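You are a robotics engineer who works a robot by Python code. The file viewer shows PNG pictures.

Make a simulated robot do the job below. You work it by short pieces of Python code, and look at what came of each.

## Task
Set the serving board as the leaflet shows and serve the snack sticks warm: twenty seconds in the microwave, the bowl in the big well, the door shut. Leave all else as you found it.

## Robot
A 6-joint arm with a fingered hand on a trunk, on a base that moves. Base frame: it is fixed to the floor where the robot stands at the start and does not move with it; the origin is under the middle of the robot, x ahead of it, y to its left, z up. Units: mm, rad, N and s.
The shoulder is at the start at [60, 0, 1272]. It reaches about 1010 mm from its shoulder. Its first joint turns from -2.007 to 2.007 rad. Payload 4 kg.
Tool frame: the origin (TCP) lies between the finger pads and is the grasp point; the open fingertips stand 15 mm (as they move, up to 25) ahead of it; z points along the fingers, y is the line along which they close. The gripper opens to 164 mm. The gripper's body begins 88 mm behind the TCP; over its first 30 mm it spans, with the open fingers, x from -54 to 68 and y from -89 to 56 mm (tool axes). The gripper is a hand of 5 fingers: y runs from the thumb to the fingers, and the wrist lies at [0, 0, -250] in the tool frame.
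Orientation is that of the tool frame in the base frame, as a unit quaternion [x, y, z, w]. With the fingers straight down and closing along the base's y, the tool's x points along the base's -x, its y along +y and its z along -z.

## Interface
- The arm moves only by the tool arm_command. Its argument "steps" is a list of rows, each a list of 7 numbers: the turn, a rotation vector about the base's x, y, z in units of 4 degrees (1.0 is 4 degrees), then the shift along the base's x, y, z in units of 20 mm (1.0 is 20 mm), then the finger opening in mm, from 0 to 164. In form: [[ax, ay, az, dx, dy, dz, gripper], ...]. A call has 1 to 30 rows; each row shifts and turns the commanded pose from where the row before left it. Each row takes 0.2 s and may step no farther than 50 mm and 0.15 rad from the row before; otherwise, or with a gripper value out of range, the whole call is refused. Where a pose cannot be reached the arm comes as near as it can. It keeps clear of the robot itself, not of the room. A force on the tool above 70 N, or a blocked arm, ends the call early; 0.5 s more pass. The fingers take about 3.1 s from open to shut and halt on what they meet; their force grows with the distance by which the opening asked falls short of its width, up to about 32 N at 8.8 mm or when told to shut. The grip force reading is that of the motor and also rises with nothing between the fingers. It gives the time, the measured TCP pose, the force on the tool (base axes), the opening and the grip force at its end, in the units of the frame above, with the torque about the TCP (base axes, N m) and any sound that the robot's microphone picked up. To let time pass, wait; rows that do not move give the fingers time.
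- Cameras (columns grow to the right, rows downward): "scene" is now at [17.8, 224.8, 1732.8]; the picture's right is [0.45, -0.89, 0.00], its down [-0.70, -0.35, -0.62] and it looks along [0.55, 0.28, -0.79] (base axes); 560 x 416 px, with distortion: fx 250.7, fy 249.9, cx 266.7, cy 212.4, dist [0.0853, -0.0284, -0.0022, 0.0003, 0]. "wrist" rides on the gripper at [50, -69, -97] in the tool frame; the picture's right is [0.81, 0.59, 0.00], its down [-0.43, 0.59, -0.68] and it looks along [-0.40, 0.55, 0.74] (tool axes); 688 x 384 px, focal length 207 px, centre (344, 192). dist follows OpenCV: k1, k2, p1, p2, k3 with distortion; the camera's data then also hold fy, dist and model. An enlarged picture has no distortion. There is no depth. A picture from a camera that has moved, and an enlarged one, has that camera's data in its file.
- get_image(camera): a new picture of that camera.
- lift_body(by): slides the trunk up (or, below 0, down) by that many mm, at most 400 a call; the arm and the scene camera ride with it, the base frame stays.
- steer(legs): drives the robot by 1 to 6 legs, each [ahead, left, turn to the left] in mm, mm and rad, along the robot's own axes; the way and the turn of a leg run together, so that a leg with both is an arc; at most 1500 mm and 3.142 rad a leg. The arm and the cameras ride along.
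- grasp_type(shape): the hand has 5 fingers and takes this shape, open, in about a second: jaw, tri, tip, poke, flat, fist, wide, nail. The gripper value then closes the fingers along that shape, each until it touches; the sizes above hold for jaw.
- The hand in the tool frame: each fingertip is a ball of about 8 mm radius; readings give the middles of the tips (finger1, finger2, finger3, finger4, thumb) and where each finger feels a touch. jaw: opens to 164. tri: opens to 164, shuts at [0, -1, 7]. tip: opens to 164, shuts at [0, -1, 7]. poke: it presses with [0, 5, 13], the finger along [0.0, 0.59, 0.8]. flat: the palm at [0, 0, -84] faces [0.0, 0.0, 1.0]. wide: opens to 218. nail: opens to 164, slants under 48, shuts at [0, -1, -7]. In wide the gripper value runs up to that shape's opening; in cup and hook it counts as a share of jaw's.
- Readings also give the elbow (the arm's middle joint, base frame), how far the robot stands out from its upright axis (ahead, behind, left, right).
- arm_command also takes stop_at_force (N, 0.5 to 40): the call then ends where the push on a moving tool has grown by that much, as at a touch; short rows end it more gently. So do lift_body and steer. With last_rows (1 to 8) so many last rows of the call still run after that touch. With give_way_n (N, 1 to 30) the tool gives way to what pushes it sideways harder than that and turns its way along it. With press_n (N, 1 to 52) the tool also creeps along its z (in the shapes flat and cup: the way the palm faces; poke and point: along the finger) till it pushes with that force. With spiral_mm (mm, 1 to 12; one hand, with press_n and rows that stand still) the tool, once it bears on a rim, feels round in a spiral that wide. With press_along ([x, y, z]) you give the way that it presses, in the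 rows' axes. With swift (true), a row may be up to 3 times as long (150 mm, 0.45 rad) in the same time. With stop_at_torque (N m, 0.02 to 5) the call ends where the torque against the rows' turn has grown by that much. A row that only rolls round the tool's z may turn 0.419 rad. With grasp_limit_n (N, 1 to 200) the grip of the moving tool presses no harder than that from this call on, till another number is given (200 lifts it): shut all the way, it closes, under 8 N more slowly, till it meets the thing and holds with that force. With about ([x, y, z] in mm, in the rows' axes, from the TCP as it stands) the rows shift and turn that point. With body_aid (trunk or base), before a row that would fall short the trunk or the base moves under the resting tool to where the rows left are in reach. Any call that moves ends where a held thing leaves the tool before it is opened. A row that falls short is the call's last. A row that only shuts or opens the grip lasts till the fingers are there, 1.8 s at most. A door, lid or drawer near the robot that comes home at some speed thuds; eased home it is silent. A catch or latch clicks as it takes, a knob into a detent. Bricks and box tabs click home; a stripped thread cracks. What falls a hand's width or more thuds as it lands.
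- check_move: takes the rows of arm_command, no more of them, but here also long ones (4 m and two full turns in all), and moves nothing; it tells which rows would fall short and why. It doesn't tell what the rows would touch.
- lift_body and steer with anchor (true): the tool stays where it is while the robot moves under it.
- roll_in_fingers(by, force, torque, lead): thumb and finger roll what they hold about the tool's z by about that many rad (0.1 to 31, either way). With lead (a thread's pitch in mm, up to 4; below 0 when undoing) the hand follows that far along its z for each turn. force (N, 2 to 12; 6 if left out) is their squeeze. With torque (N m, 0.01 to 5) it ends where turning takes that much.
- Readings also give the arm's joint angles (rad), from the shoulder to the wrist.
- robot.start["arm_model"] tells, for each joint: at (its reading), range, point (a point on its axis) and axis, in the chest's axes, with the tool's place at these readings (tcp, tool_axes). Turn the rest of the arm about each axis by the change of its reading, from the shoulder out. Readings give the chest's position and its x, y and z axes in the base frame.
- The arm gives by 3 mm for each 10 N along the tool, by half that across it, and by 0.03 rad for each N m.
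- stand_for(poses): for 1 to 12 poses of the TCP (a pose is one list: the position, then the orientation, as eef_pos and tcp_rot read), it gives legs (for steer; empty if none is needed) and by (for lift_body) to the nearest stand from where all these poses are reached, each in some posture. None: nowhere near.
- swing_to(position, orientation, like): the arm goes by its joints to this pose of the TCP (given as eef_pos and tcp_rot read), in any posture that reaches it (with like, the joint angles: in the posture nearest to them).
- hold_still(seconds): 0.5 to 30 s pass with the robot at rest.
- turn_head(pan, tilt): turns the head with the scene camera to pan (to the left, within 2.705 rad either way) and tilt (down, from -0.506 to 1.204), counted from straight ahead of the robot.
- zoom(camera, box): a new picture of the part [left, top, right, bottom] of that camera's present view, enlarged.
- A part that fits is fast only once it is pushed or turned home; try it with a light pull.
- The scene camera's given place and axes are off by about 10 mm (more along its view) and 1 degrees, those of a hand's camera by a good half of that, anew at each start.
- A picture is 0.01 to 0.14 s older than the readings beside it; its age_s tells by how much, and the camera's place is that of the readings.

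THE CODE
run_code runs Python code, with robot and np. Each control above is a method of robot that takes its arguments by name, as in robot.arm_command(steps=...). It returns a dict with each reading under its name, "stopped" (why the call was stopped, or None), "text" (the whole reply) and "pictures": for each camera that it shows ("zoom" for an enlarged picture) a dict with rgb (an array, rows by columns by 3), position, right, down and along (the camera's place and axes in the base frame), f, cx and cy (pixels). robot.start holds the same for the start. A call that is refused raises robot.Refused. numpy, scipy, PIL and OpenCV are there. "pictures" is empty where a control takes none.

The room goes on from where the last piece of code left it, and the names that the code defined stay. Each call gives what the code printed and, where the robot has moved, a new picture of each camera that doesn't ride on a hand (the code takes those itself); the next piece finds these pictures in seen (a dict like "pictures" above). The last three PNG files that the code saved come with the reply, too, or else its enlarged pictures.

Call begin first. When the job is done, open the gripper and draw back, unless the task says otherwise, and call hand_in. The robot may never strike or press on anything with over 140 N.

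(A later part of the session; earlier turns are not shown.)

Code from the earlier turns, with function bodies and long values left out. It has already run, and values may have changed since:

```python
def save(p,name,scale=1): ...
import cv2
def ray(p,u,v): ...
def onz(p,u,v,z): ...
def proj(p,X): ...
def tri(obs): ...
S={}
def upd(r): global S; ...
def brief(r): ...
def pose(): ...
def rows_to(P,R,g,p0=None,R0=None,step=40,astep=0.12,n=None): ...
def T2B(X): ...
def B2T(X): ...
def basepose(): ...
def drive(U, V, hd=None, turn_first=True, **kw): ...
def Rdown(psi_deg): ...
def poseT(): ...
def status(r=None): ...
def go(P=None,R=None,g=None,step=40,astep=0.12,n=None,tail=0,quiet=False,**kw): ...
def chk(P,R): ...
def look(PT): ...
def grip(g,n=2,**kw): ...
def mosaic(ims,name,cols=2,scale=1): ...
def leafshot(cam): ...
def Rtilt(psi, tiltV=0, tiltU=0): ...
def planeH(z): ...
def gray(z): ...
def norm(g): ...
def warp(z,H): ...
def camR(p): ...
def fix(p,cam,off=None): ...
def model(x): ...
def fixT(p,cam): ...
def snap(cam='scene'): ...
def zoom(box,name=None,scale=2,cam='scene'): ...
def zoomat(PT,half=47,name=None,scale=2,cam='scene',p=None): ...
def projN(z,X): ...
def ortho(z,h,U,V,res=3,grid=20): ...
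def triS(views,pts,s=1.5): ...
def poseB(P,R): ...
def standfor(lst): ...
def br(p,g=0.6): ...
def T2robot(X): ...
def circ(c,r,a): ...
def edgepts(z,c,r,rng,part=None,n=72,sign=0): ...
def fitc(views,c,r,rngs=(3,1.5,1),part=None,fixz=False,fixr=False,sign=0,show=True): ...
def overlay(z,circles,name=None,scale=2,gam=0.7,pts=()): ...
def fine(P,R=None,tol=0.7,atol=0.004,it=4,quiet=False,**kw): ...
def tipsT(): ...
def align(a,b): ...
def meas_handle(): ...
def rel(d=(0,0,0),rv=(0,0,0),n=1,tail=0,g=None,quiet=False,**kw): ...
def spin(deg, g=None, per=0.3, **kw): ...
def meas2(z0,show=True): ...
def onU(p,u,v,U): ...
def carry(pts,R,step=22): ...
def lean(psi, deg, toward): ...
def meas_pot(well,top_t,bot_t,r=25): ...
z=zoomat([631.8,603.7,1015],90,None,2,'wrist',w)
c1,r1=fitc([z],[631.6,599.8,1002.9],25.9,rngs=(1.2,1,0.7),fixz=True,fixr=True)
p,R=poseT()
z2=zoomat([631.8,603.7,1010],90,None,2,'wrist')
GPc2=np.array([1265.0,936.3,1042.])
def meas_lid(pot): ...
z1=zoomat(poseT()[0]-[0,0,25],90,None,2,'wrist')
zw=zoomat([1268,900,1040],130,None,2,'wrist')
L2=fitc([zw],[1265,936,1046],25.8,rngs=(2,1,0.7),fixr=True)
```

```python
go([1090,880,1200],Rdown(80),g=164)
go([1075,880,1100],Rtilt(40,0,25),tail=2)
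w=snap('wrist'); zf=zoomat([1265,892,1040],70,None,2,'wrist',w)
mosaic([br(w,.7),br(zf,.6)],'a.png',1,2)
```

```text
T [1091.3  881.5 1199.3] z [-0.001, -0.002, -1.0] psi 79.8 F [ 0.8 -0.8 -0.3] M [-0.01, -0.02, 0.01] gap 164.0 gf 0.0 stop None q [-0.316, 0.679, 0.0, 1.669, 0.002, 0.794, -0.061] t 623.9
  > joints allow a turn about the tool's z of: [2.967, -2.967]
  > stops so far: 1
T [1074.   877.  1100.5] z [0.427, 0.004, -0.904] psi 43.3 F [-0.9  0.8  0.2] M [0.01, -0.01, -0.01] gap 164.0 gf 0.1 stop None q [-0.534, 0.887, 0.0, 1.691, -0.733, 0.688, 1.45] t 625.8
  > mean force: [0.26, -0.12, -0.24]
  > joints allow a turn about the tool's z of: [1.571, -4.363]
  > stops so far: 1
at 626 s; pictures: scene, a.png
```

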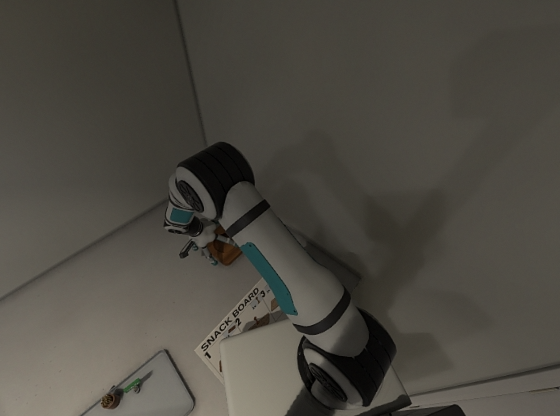

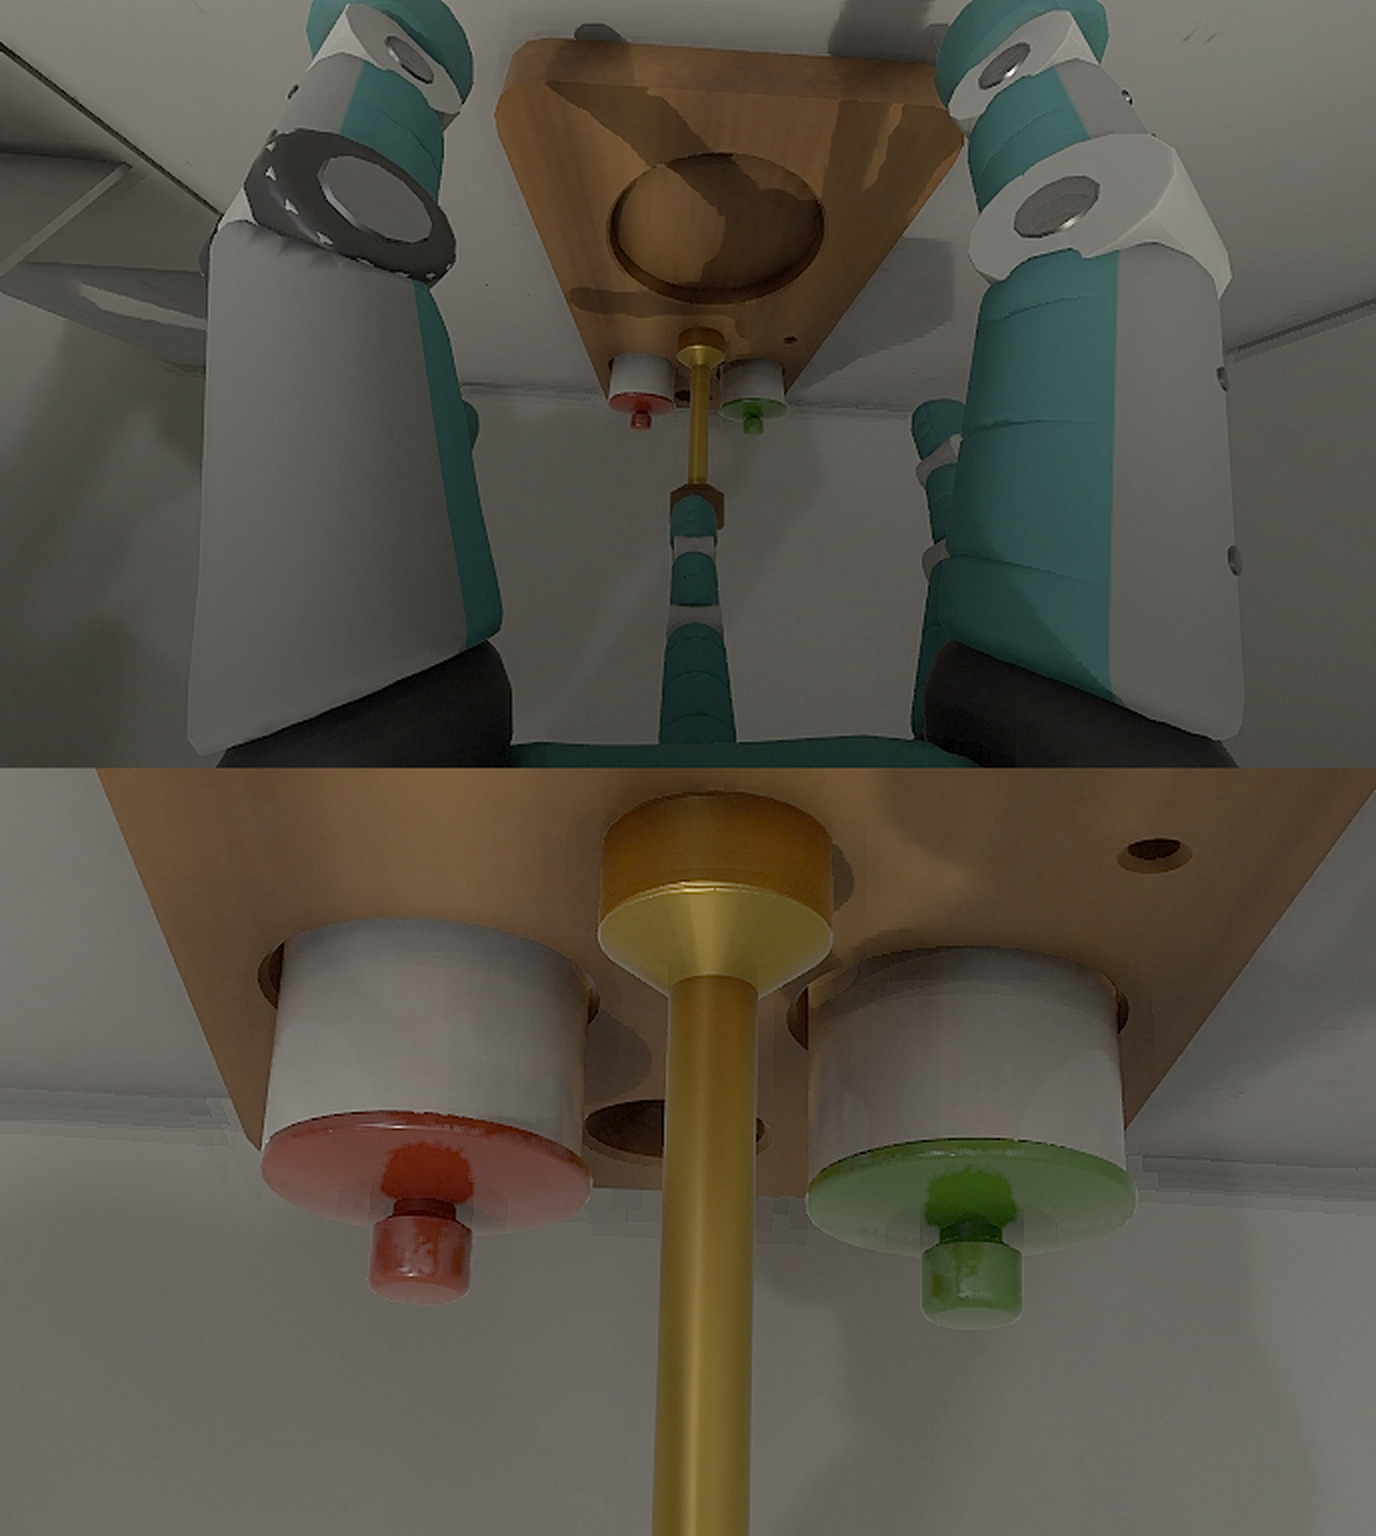

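```python
go([1050,880,1200],Rdown(80),g=50)
Rk=lean(120,8,336)
HC=np.array([553.6,724.8,1038.8])
carry([[720,850,1200],[553.6,724.8,1180]],Rk,step=40)
look([553,720,1030])
go([552.8,725.2,1100],Rk,step=16); fine([552.8,725.2,1100],Rk,it=2)
w=snap('wrist'); z=zoomat(HC,110,None,2,'wrist',w)
c1,r1=fitc([z],HC,15.4,rngs=(2.5,1,0.7),fixz=True,fixr=True,sign=-1)
overlay(z,[(c1,r1),(c1-[0,0,42],r1)],'a.png',gam=0.55,pts=list(tipsT())); print(tipsT())
```

```text
T [1049.7  882.3 1201.7] z [0.0, -0.002, -1.0] psi 79.6 F [-0.4  1.  -0.4] M [0.01, -0.01, 0.02] gap 70.3 gf 0.0 stop None q [-0.391, 0.661, 0.0, 1.696, 0.0, 0.784, 0.017] t 627.7
  > joints allow a turn about the tool's z of: [2.967, -2.967]
  > stops so far: 1
T [ 552.6  724.1 1176.1] z [0.128, -0.057, -0.99] psi 120.0 F [-0.3  0.   0.4] M [0.03, -0.01, 0.01] gap 49.6 gf 0.0 stop None q [-1.368, 0.792, 0.0, 1.541, -0.056, 0.937, 0.325] t 631.9
  > joints allow a turn about the tool's z of: [2.618, -3.316]
  > stops so far: 1
T [ 553.1  725.9 1103.2] z [0.128, -0.057, -0.99] psi 120.0 F [ 0.6  0.4 -0.8] M [-0.04, 0.02, 0.03] gap 49.6 gf 0.0 stop None q [-1.365, 0.932, 0.0, 1.504, -0.063, 0.836, 0.33] t 635.2
  > joints allow a turn about the tool's z of: [2.618, -3.316]
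  > stops so far: 1
T [ 551.3  725.  1099.9] z [0.125, -0.049, -0.991] psi 120.0 F [0.3 0.5 0.3] M [-0.01, -0.01, -0.06] gap 49.6 gf 0.2 stop None q [-1.368, 0.935, 0.0, 1.508, -0.066, 0.822, 0.337] t 636.4
  > joints allow a turn about the tool's z of: [2.618, -3.316]
  > stops so far: 1
c [ 554.5  722.7 1038.8] d 30.8 inl 36 / 42
[[ 530.8  700.3 1091.5]
 [ 522.6  737.9 1089.8]
 [ 555.5  758.  1090.9]
 [ 583.1  732.  1097.5]
 [ 568.6  696.4 1096.8]]
at 636 s; pictures: scene, a.png
```

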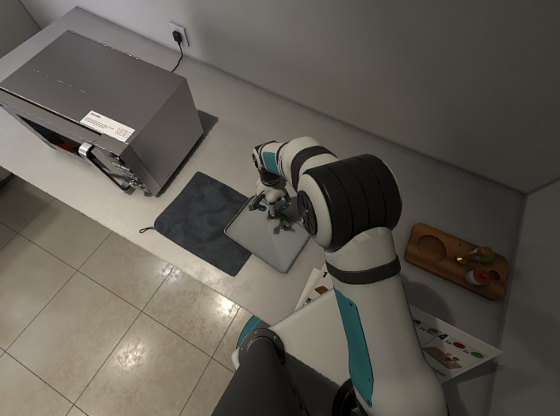

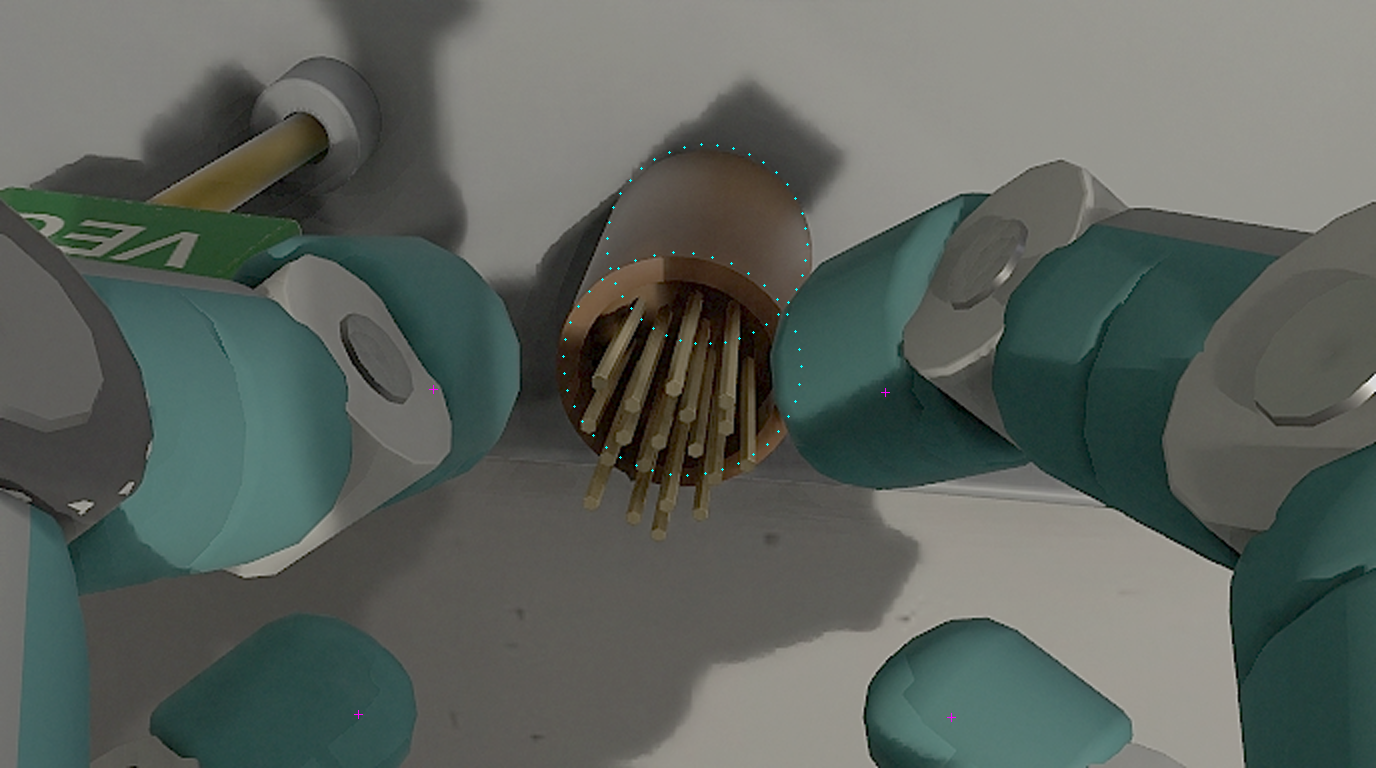

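```python
rel([2.0,-1.0,-20],n=3,quiet=True)
r=rel([0,0,-46],n=8,stop_at_force=3)
if not r['stopped']:
    grip(38,1); grip(0,3,grasp_limit_n=10); status()
    rel([0,0,60],n=7,quiet=True); rel([0,0,105],n=7,tail=2)
    p,R=poseT()
    z=zoomat(p-[0,0,10],100,None,2,'wrist')
    c,r_=fitc([z],p+[0.5,-0.3,5],16,rngs=(2,1,0.7),fixr=True,fixz=True); htop_t=R.inv().apply(c-p); hbot_t=R.inv().apply(c-[0,0,42]-p); print(htop_t,hbot_t)
    overlay(z,[(c,r_),(c-[0,0,42],r_)],'a.png',gam=0.55,pts=list(tipsT()));
```

```text
T [ 555.5  723.3 1034.3] z [0.126, -0.053, -0.991] psi 120.0 F [-0.4 -0.4 -0.6] M [-0.04, 0.02, -0.04] gap 49.6 gf 0.1 stop None q [-1.367, 1.073, 0.0, 1.452, -0.072, 0.742, 0.342] t 639.7
  > joints allow a turn about the tool's z of: [2.618, -3.316]
  > stops so far: 1
T [ 555.6  723.1 1034.5] z [0.126, -0.053, -0.991] psi 120.0 F [0.5 0.8 0. ] M [0.02, 0.01, 0.0] gap 27.0 gf 9.7 stop None q [-1.367, 1.072, 0.0, 1.454, -0.072, 0.74, 0.342] t 642.3
  > mean force: [-0.18, -0.02, 0.05]
  > touch: [[15.4, -5.6, 6.2], [9.6, 12.2, 6.6], [-9.5, 13.7, 6.7], [-14.6, -4.7, 4.3], [-0.5, -14.8, 6.6]]
  > joints allow a turn about the tool's z of: [2.618, -3.316]
  > stops so far: 1
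T [ 553.8  723.9 1198.6] z [0.126, -0.051, -0.991] psi 120.0 F [-0.1 -0.8 -0.7] M [-0.01, -0.02, 0.03] gap 26.4 gf 9.7 stop None q [-1.367, 0.745, 0.0, 1.56, -0.059, 0.962, 0.325] t 646.2
  > mean force: [-0.09, 0.05, -0.11]
  > touch: [[15.1, -5.0, 6.2], [9.5, 13.5, 6.0], [-9.3, 13.6, 7.2], [-15.3, -4.4, 5.7], [-0.3, -15.1, 5.9]]
  > joints allow a turn about the tool's z of: [2.618, -3.316]
  > stops so far: 1
c [ 554.7  724.2 1203.6] d 32.0 inl 62 / 62
[-1.3 -0.7 -4.9] [ 2.2  3.8 36.8]
at 646 s; pictures: scene, a.png
```

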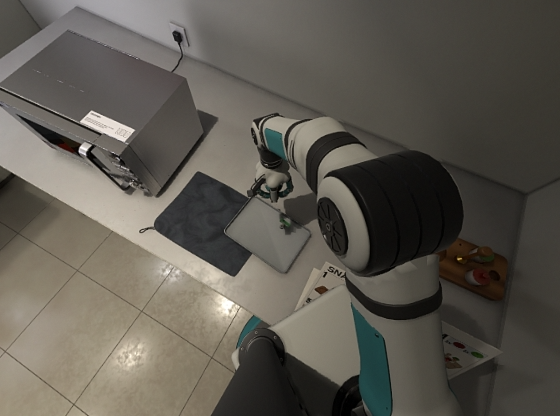

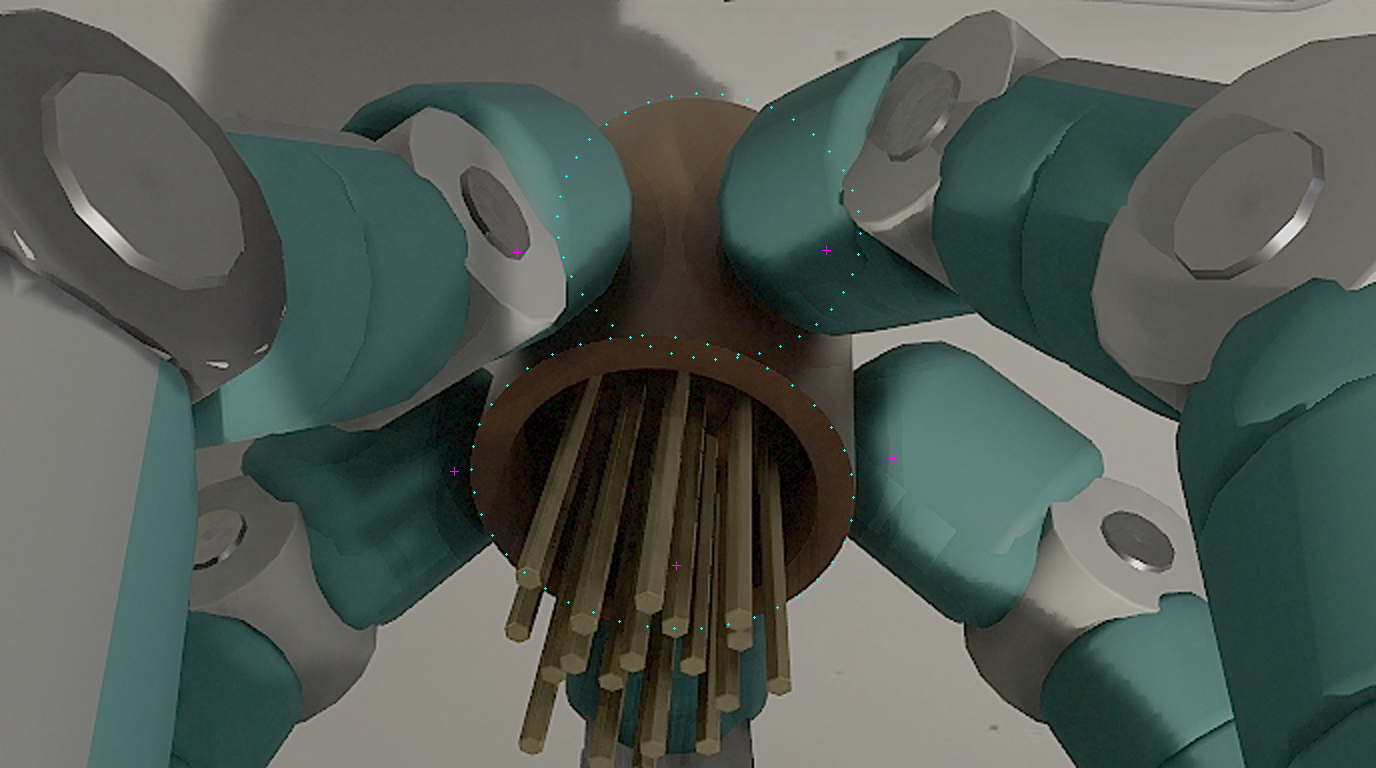

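```python
SW=np.array([1326.6,895.7,1011.4])
Rk2=lean(145,8,1)
Pt=SW+[0,0,8]-Rk2.apply(hbot_t)
carry([[740,860,1215],[1280,Pt[1],1215]],Rk2,step=26)
look([1300,890,1040])
r=go([Pt[0],Pt[1],1190],Rk2,step=8,stop_at_force=4)
if not r['stopped']: r=go(Pt+[0,0,30],Rk2,step=14,stop_at_force=4)
if not r['stopped']: r=go(Pt,Rk2,step=8,stop_at_force=4,tail=1)
def meas_h():
    p,R=poseT()
    zw=zoomat(p-[0,0,30],90,None,2,'wrist'); zs=zoomat(SW+[-15,0,50],47)
    top=p+R.apply(htop_t); bot=p+R.apply(hbot_t)
    print('bottom centre by tool pose',bot,'well',SW)
    cir=[(top,16),(bot,16),(SW,17.2)]
    mosaic([overlay(zw,cir,gam=0.5),overlay(zs,cir)],'a.png',1)
    return zw,zs
zw,zs=meas_h()
```

```text
T [1280.3  895.6 1213.8] z [0.14, 0.002, -0.99] psi 144.2 F [-0.2 -0.6 -0.6] M [-0.01, 0.01, 0.01] gap 27.2 gf 10.2 stop None q [-0.084, 0.822, 0.0, 1.375, -0.161, 0.885, -1.323] t 653.3
  > touch: [[14.7, -5.0, 6.1], [9.9, 13.3, 6.3], [-9.1, 14.4, 7.2], [-15.4, -5.3, 5.3], [0.0, -14.6, 6.9]]
  > joints allow a turn about the tool's z of: [4.189, -1.571]
  > stops so far: 1
T [1324.8  893.6 1190.2] z [0.141, 0.002, -0.99] psi 144.7 F [-0.6 -0.1 -0.5] M [0.02, -0.02, 0.0] gap 27.2 gf 9.9 stop None q [-0.021, 0.911, 0.0, 1.278, -0.154, 0.885, -1.398] t 657.7
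  > touch: [[14.2, -5.3, 7.3], [10.3, 12.5, 7.2], [-9.0, 14.0, 5.9], [-15.2, -3.9, 4.4], [0.2, -14.6, 6.1]]
  > joints allow a turn about the tool's z of: [4.363, -1.571]
  > stops so far: 1
T [1328.4  895.  1086. ] z [0.141, 0.002, -0.99] psi 144.7 F [-0.1  0.1  0.2] M [-0.01, 0.01, 0.0] gap 27.8 gf 9.9 stop None q [-0.021, 1.107, 0.0, 1.204, -0.173, 0.764, -1.372] t 662.4
  > touch: [[14.8, -5.0, 5.5], [10.1, 12.9, 7.2], [-8.8, 14.0, 6.6], [-15.4, -4.8, 5.2], [1.0, -14.8, 5.4]]
  > joints allow a turn about the tool's z of: [4.363, -1.571]
  > stops so far: 1
T [1326.4  897.3 1057.6] z [0.141, 0.002, -0.99] psi 144.7 F [ 0.3 -0.4 -0.1] M [-0.02, -0.01, -0.02] gap 27.7 gf 10.3 stop None q [-0.026, 1.166, 0.0, 1.176, -0.18, 0.735, -1.36] t 664.3
  > touch: [[13.9, -4.8, 5.8], [9.9, 12.8, 7.1], [-10.4, 13.9, 6.9], [-15.6, -4.5, 5.5], [0.0, -15.2, 6.2]]
  > joints allow a turn about the tool's z of: [4.363, -1.571]
  > stops so far: 1
bottom centre by tool pose [1327.2  897.7 1020.6] well [1326.6  895.7 1011.4]
at 664 s; pictures: scene, a.png
```

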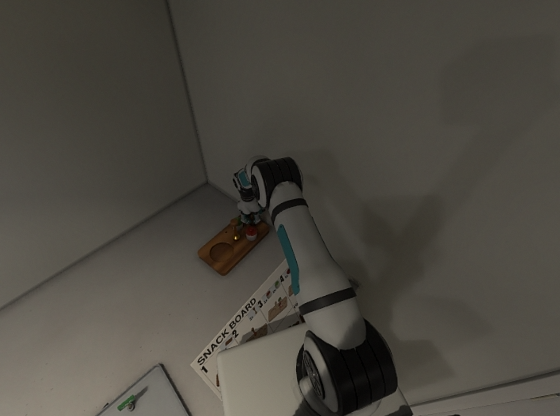

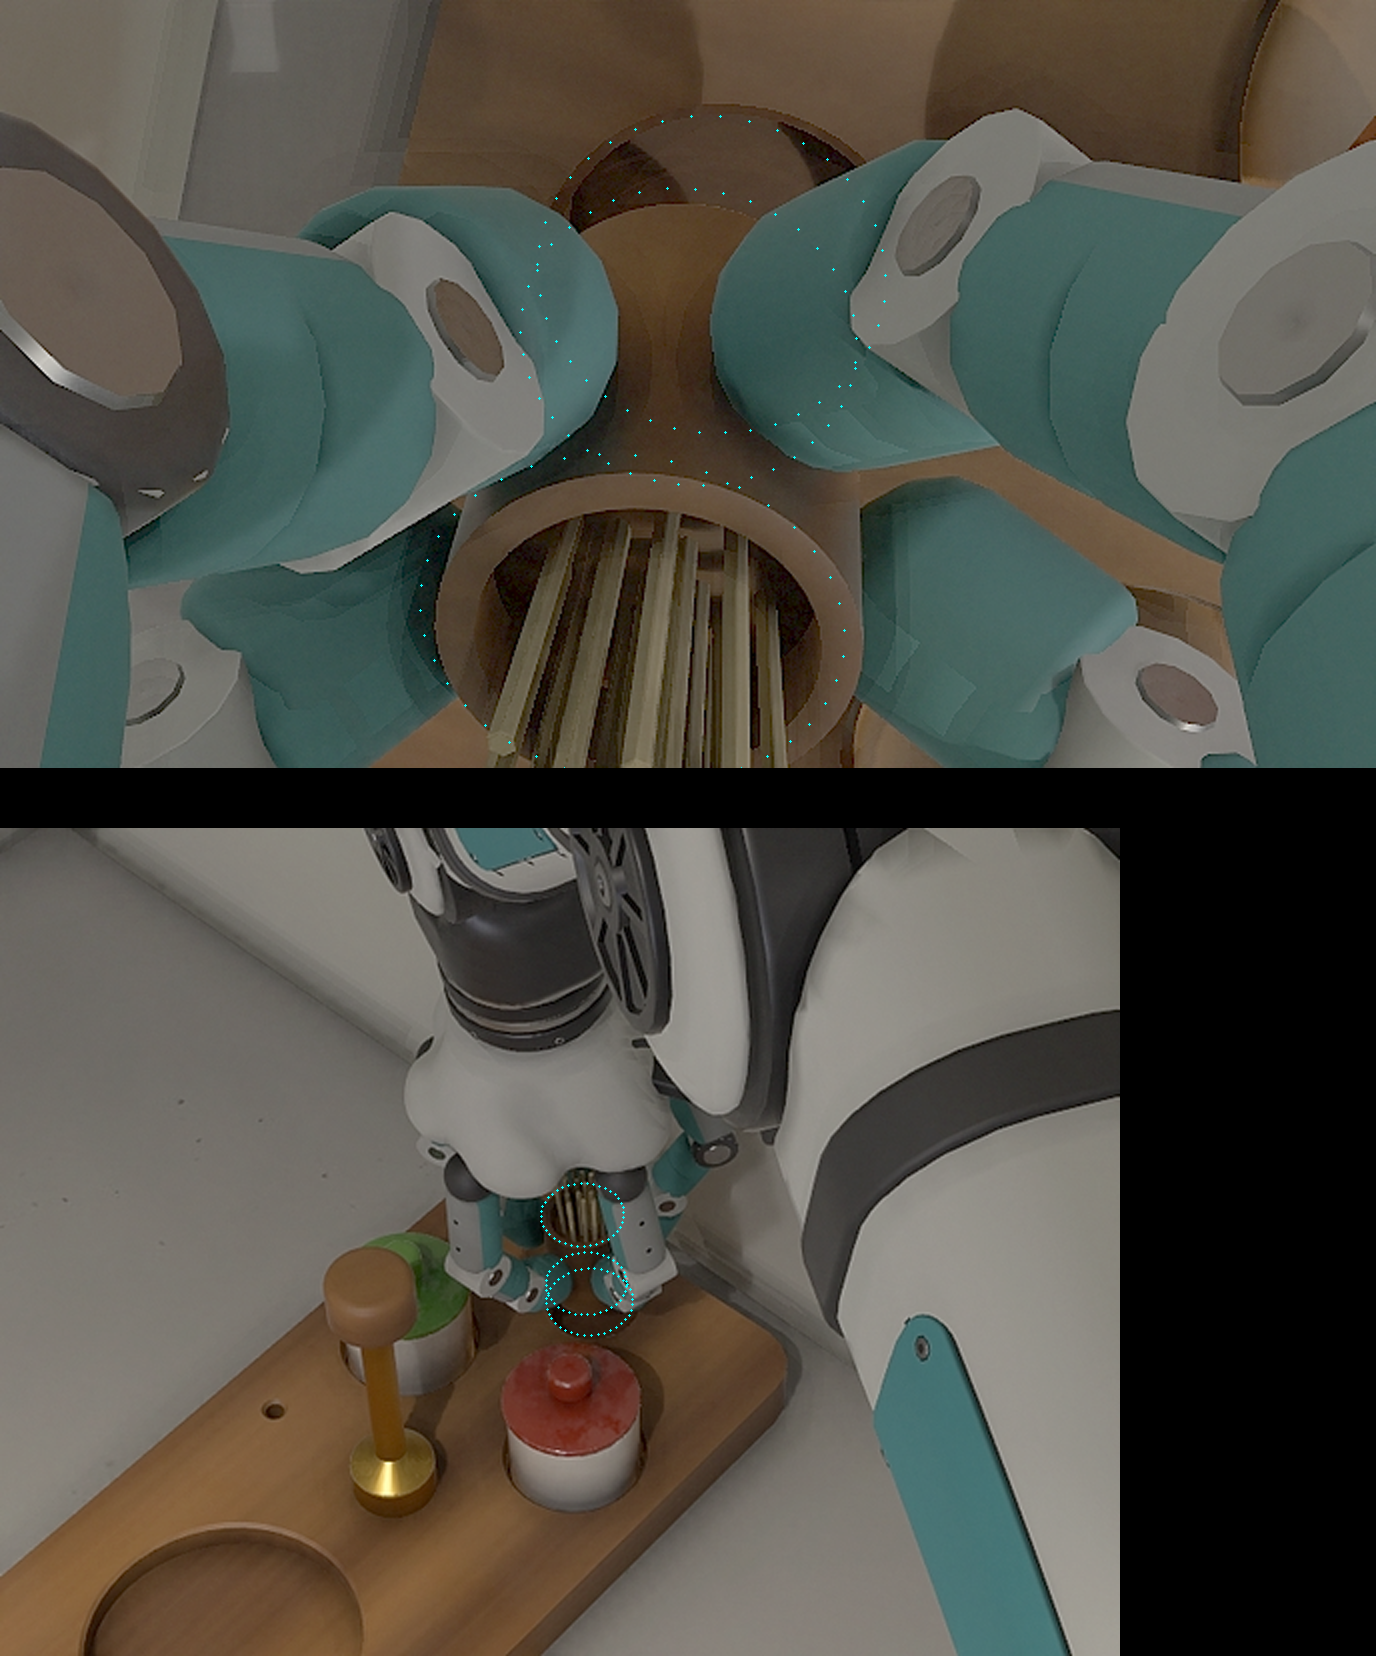

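```python
rel([-0.4,-2.4,-4],n=3,tail=1)
r=rel([0,0,-21],n=15,stop_at_force=4)
zw,zs=meas_h()
```

```text
T [1325.3  895.  1053.5] z [0.141, 0.002, -0.99] psi 144.7 F [-0.  -0.1  0.7] M [0.01, -0.0, 0.02] gap 26.7 gf 10.3 stop None q [-0.024, 1.168, 0.0, 1.182, -0.182, 0.728, -1.358] t 665.6
  > touch: [[14.5, -4.9, 5.8], [11.0, 12.7, 7.3], [-9.4, 13.8, 7.0], [-14.2, -5.3, 5.3], [0.0, -15.1, 5.8]]
  > joints allow a turn about the tool's z of: [4.363, -1.571]
  > stops so far: 1
T [1324.   894.3 1046.1] z [0.141, 0.002, -0.99] psi 144.7 F [ 0.  -0.9 -0.3] M [-0.03, 0.01, -0.01] gap 26.8 gf 10.0 stop stopped in row 7: the force on the tool changed by as much as was asked; the commanded pose now lies on the row's line, as far along as the tool got q [-0.026, 1.182, 0.0, 1.175, -0.183, 0.721, -1.354] t 667.5
  > touch: [[15.1, -5.5, 5.8], [9.9, 13.6, 6.8], [-8.9, 13.7, 6.9], [-15.7, -5.1, 4.7], [0.0, -15.0, 5.6]]
  > joints allow a turn about the tool's z of: [4.363, -1.571]
  > stops so far: 1
  > stopped in row 7: the force on the tool changed by as much as was asked; the commanded pose now lies on the row's line, as far along as the tool got
bottom centre by tool pose [1324.8  894.7 1009.1] well [1326.6  895.7 1011.4]
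at 667 s; pictures: scene, a.png
```

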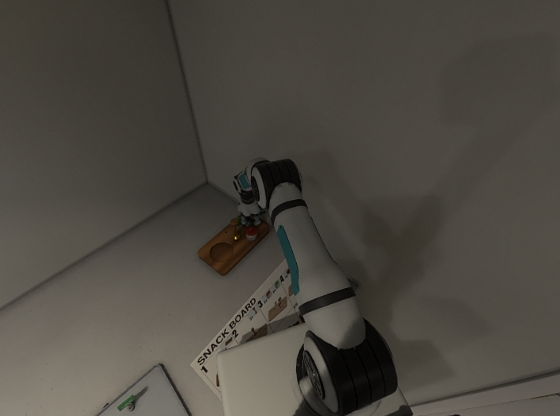

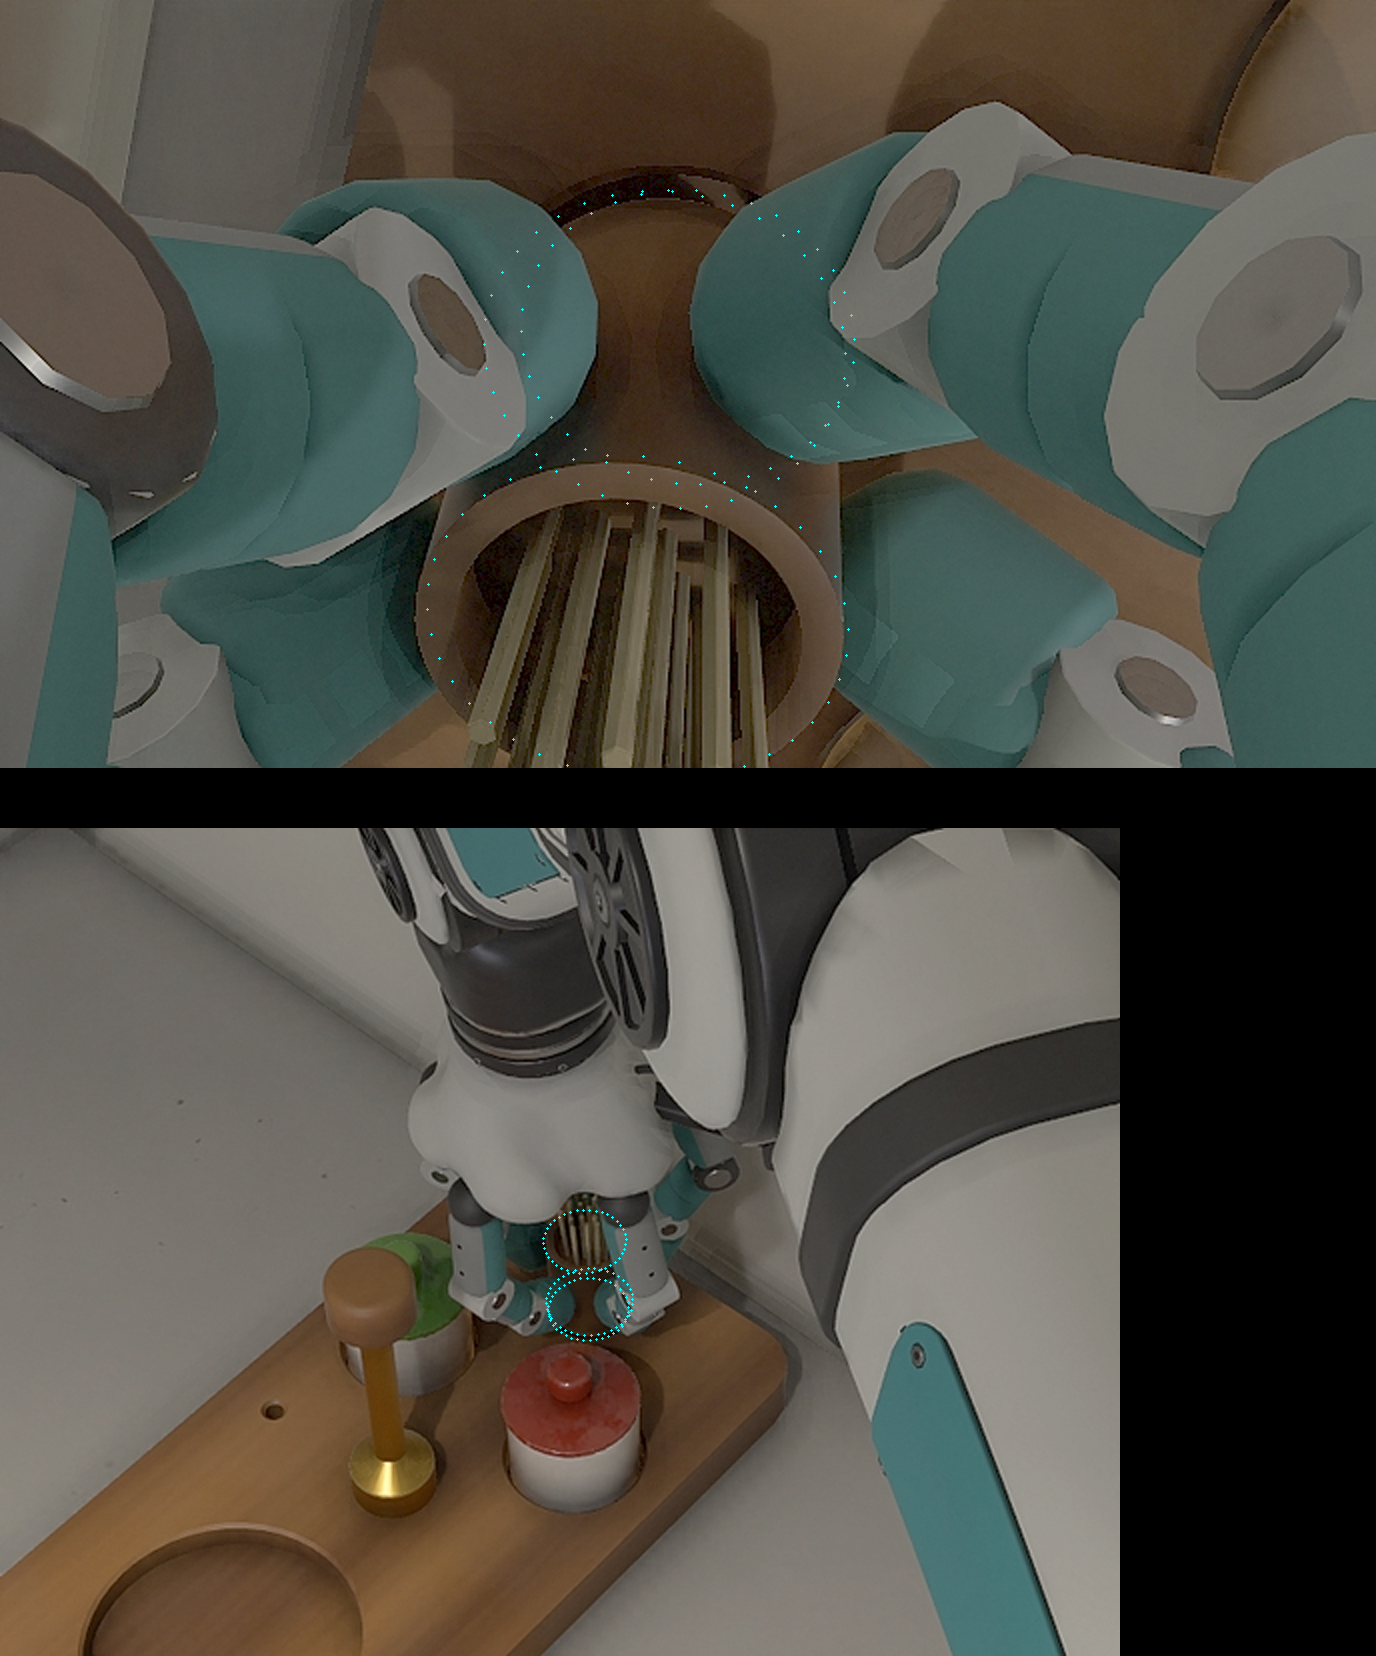

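```python
rel([0.4,-1.1,0.5],n=1,tail=1)
r=rel([0,0,-12],n=10,stop_at_force=5)
zw,zs=meas_h()
```

```text
T [1325.5  894.3 1048.1] z [0.141, 0.002, -0.99] psi 144.7 F [-0.7 -0.   0.7] M [-0.01, 0.01, 0.01] gap 26.5 gf 9.7 stop None q [-0.023, 1.18, 0.0, 1.176, -0.182, 0.719, -1.36] t 668.4
  > touch: [[13.7, -4.5, 5.6], [10.6, 12.9, 7.5], [-8.5, 13.1, 6.6], [-14.9, -3.8, 4.8], [-0.3, -15.3, 5.7]]
  > joints allow a turn about the tool's z of: [4.363, -1.571]
  > stops so far: 1
T [1324.7  892.8 1038.4] z [0.14, 0.003, -0.99] psi 144.7 F [-0.8  0.6  0. ] M [-0.0, 0.04, -0.02] gap 27.5 gf 10.4 stop stopped in row 10: the force on the tool changed by as much as was asked; the commanded pose now lies on the row's line, as far along as the tool got q [-0.023, 1.197, 0.0, 1.166, -0.182, 0.714, -1.358] t 671.1
  > touch: [[15.4, -5.5, 5.9], [10.3, 13.0, 7.0], [-9.2, 13.9, 7.4], [-15.0, -5.2, 4.6], [0.3, -15.5, 6.4]]
  > joints allow a turn about the tool's z of: [4.363, -1.571]
  > stops so far: 1
  > stopped in row 10: the force on the tool changed by as much as was asked; the commanded pose now lies on the row's line, as far along as the tool got
bottom centre by tool pose [1325.5  893.3 1001.4] well [1326.6  895.7 1011.4]
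at 671 s; pictures: scene, a.png
```

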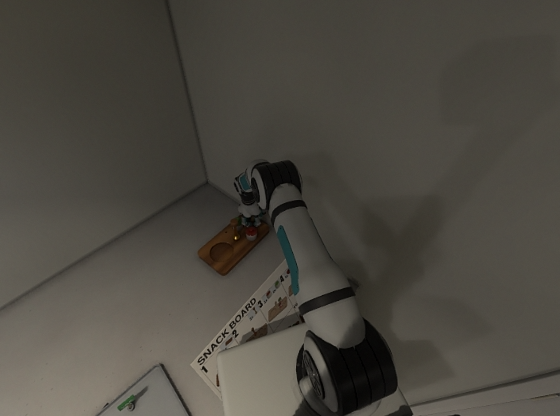

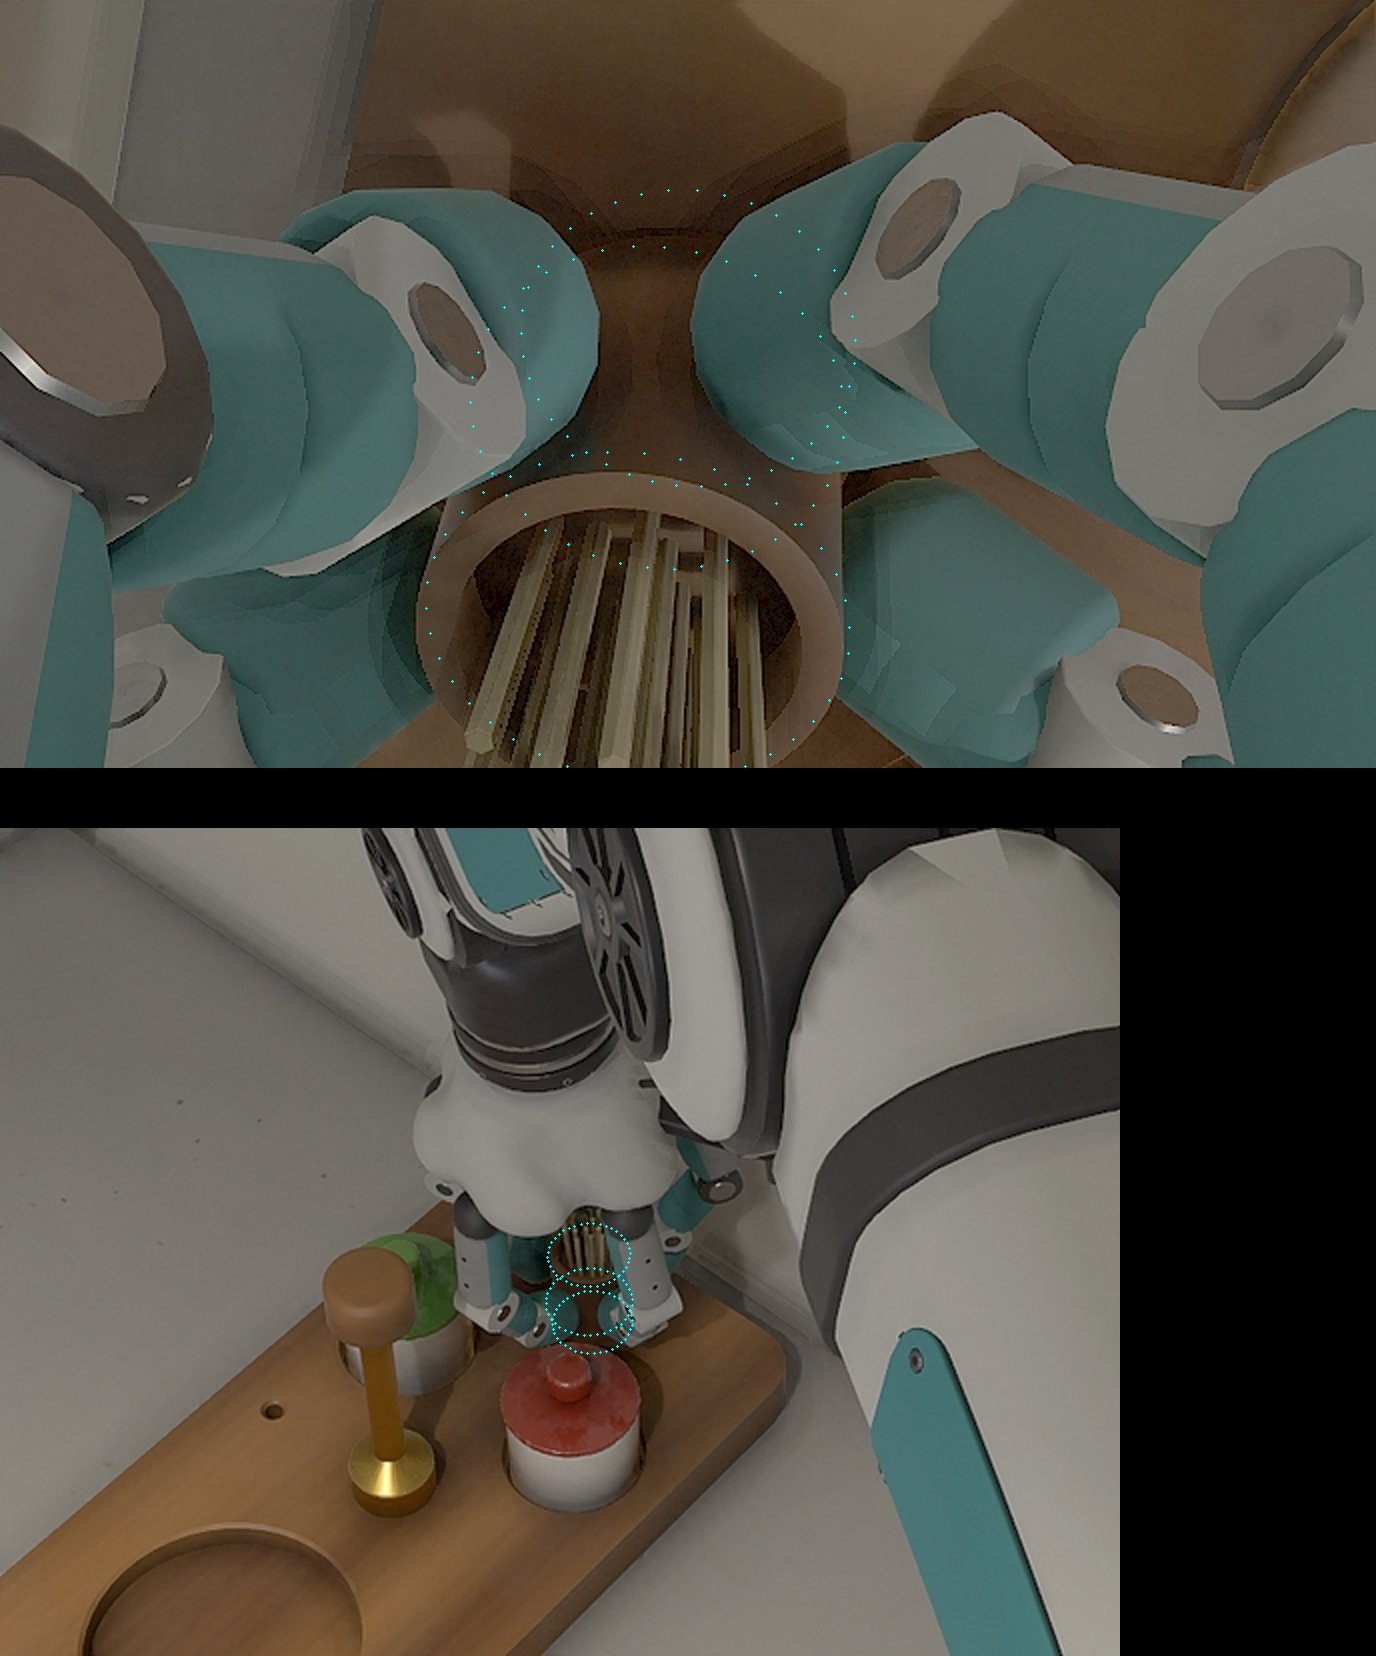

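```python
grip(38,2); grip(44,2); status()
rel([0,0,50],n=6,stop_at_force=4,quiet=True); rel([-15,0,110],n=6,quiet=True)
go([1270,895,1200],Rdown(149),g=80,tail=3)
zw=zoomat([1290,895,1040],110,None,2,'wrist'); zs=zoomat([1270,895,1050],47)
HH=fitc([zw,zs],[1326.5,895.5,1044],16,rngs=(2,1,0.7),fixr=True)
mosaic([overlay(zw,[HH],gam=0.55),overlay(zs,[HH])],'a.png',1)
```

```text
T [1325.1  892.6 1038.2] z [0.141, 0.002, -0.99] psi 144.7 F [-0.7  0.3 -0.8] M [0.02, 0.0, -0.02] gap 42.8 gf 0.1 stop None q [-0.023, 1.197, 0.0, 1.168, -0.183, 0.712, -1.356] t 673.5
  > mean force: [-0.24, -0.12, 0.07]
  > joints allow a turn about the tool's z of: [4.363, -1.571]
  > stops so far: 1
T [1269.3  895.3 1200.8] z [-0.006, 0.003, -1.0] psi 149.0 F [ 0.3 -0.1 -1.1] M [0.02, 0.01, 0.0] gap 78.5 gf 0.0 stop None q [-0.049, 0.866, 0.0, 1.325, 0.009, 0.949, -1.543] t 678.6
  > mean force: [-0.09, 0.01, 0.08]
  > joints allow a turn about the tool's z of: [4.538, -1.396]
  > stops so far: 1
c [1327.8  894.3 1043.6] d 32.0 inl 108 / 110
at 679 s; pictures: scene, a.png
```

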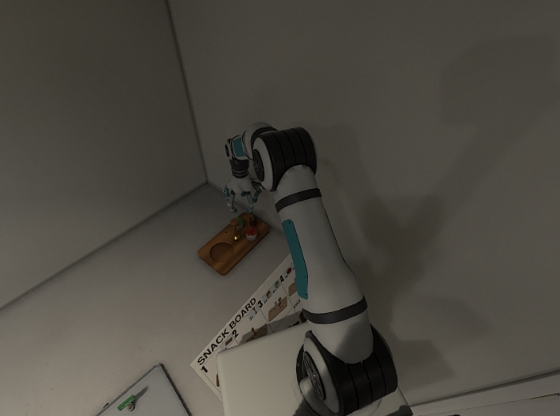

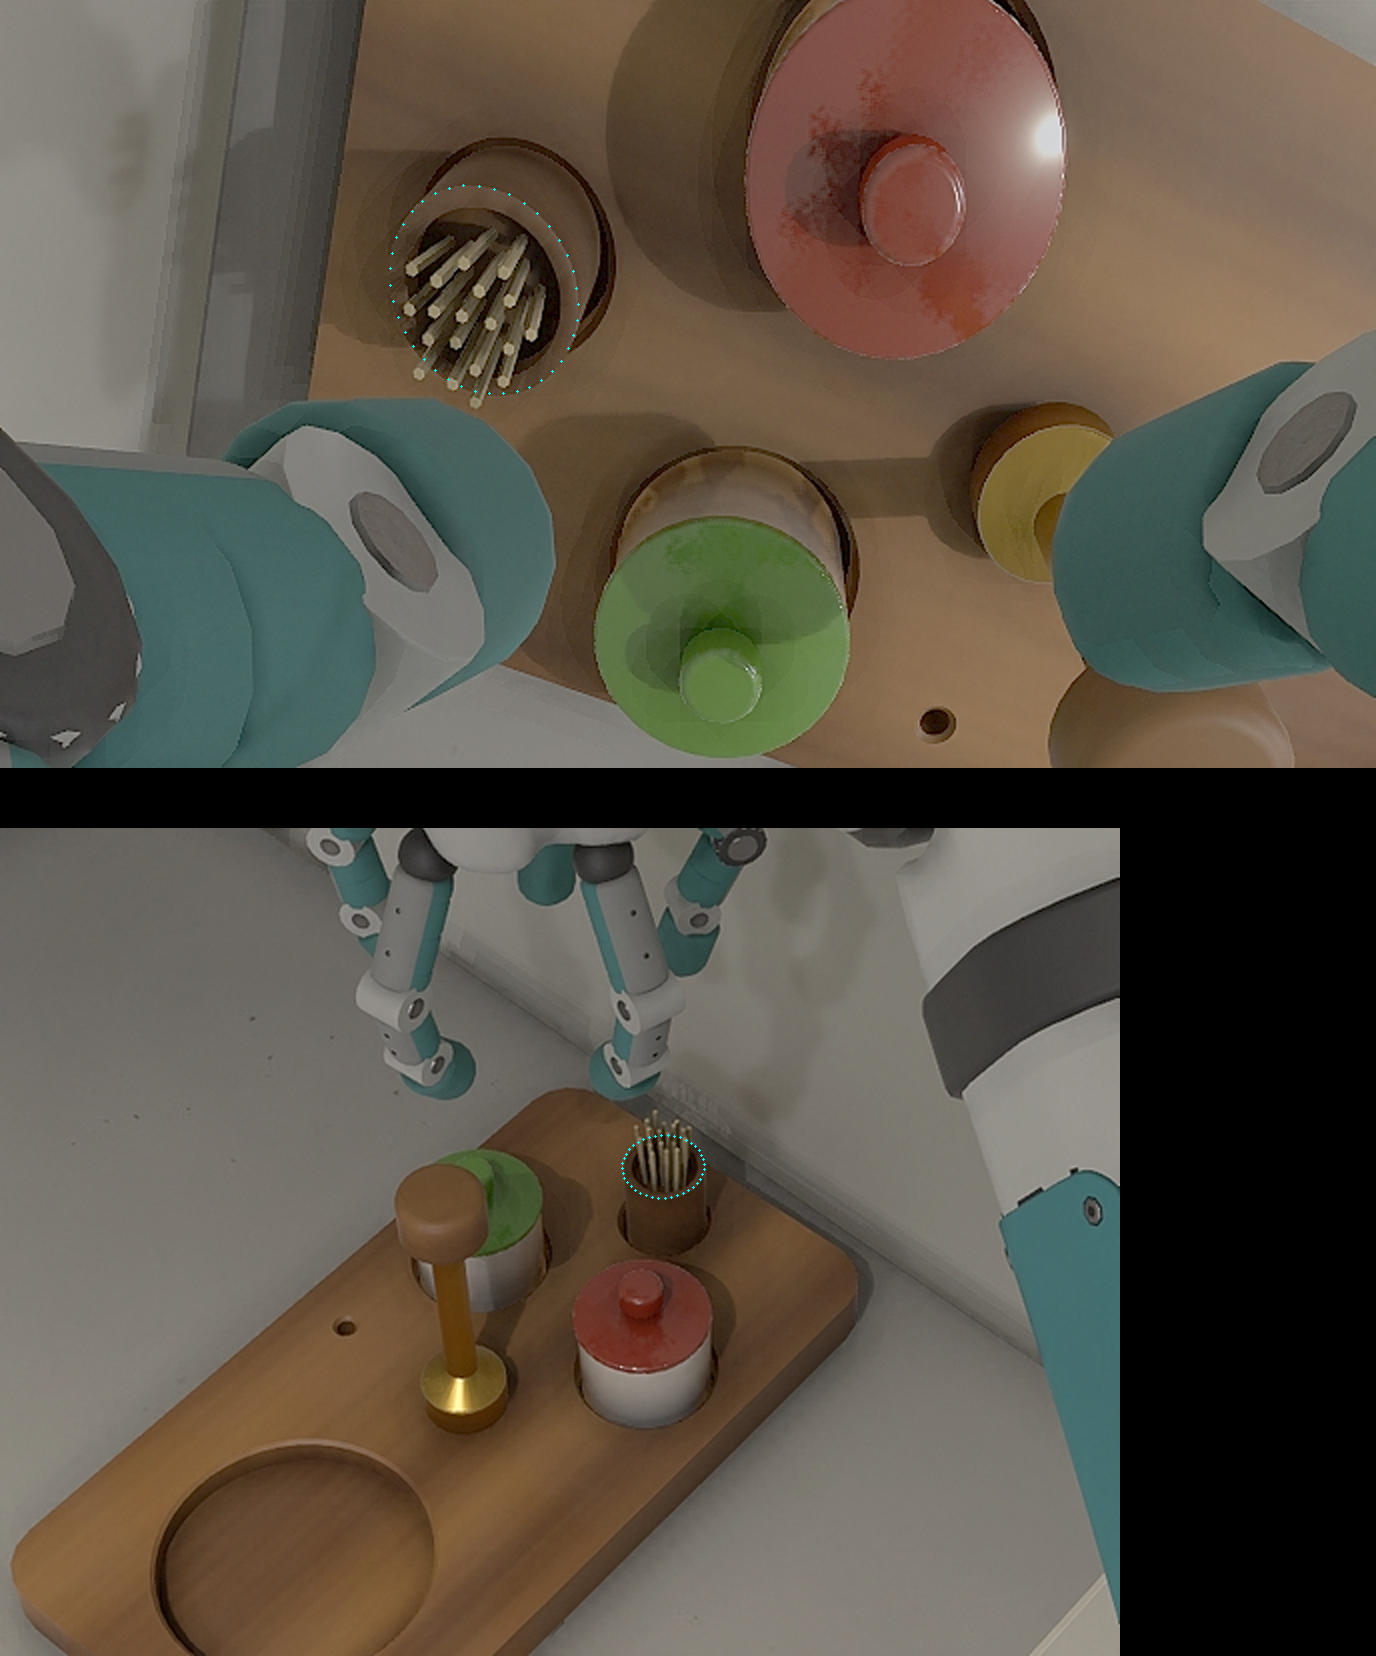

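```python
carry([[720,860,1200],[615,720,1180]],Rdown(84),step=40)
upd(robot.grasp_type(shape='tip')); grip(60,2)
go([615,701,1130],Rdown(84),tail=2)
look([610,700,1040])
zf1=zoomat([612,701,1035],70,None,2,'wrist')
go([615,701,1130],Rdown(170),tail=2)
zf2=zoomat([612,701,1035],70,None,2,'wrist')
mosaic([br(zf1,.6),br(zf2,.6)],'a.png',1,2)
```

```text
T [ 614.2  719.2 1180.1] z [0.001, -0.004, -1.0] psi 84.0 F [ 0.5 -0.4  0.2] M [0.01, 0.02, -0.01] gap 78.5 gf 0.1 stop None q [-1.271, 0.616, 0.0, 1.85, 0.002, 0.677, 0.822] t 683.0
  > joints allow a turn about the tool's z of: [2.094, -3.84]
  > stops so far: 1
T [ 615.   701.7 1130.2] z [0.001, -0.004, -1.0] psi 84.0 F [0.3 0.1 0.1] M [0.03, -0.02, -0.03] gap 59.7 gf 0.0 stop None q [-1.292, 0.698, 0.0, 1.878, 0.005, 0.564, 0.84] t 688.4
  > mean force: [0.1, -0.29, -0.05]
  > joints allow a turn about the tool's z of: [2.094, -3.84]
  > stops so far: 1
T [ 616.9  701.4 1129.8] z [-0.002, 0.001, -1.0] psi 170.5 F [-0.2  0.1  0.5] M [0.02, 0.0, -0.03] gap 59.7 gf 0.1 stop None q [-1.292, 0.696, 0.0, 1.883, 0.002, 0.557, -0.667] t 693.3
  > mean force: [0.35, 0.16, -0.43]
  > joints allow a turn about the tool's z of: [3.665, -2.269]
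  > stops so far: 1
at 693 s; pictures: scene, a.png
```

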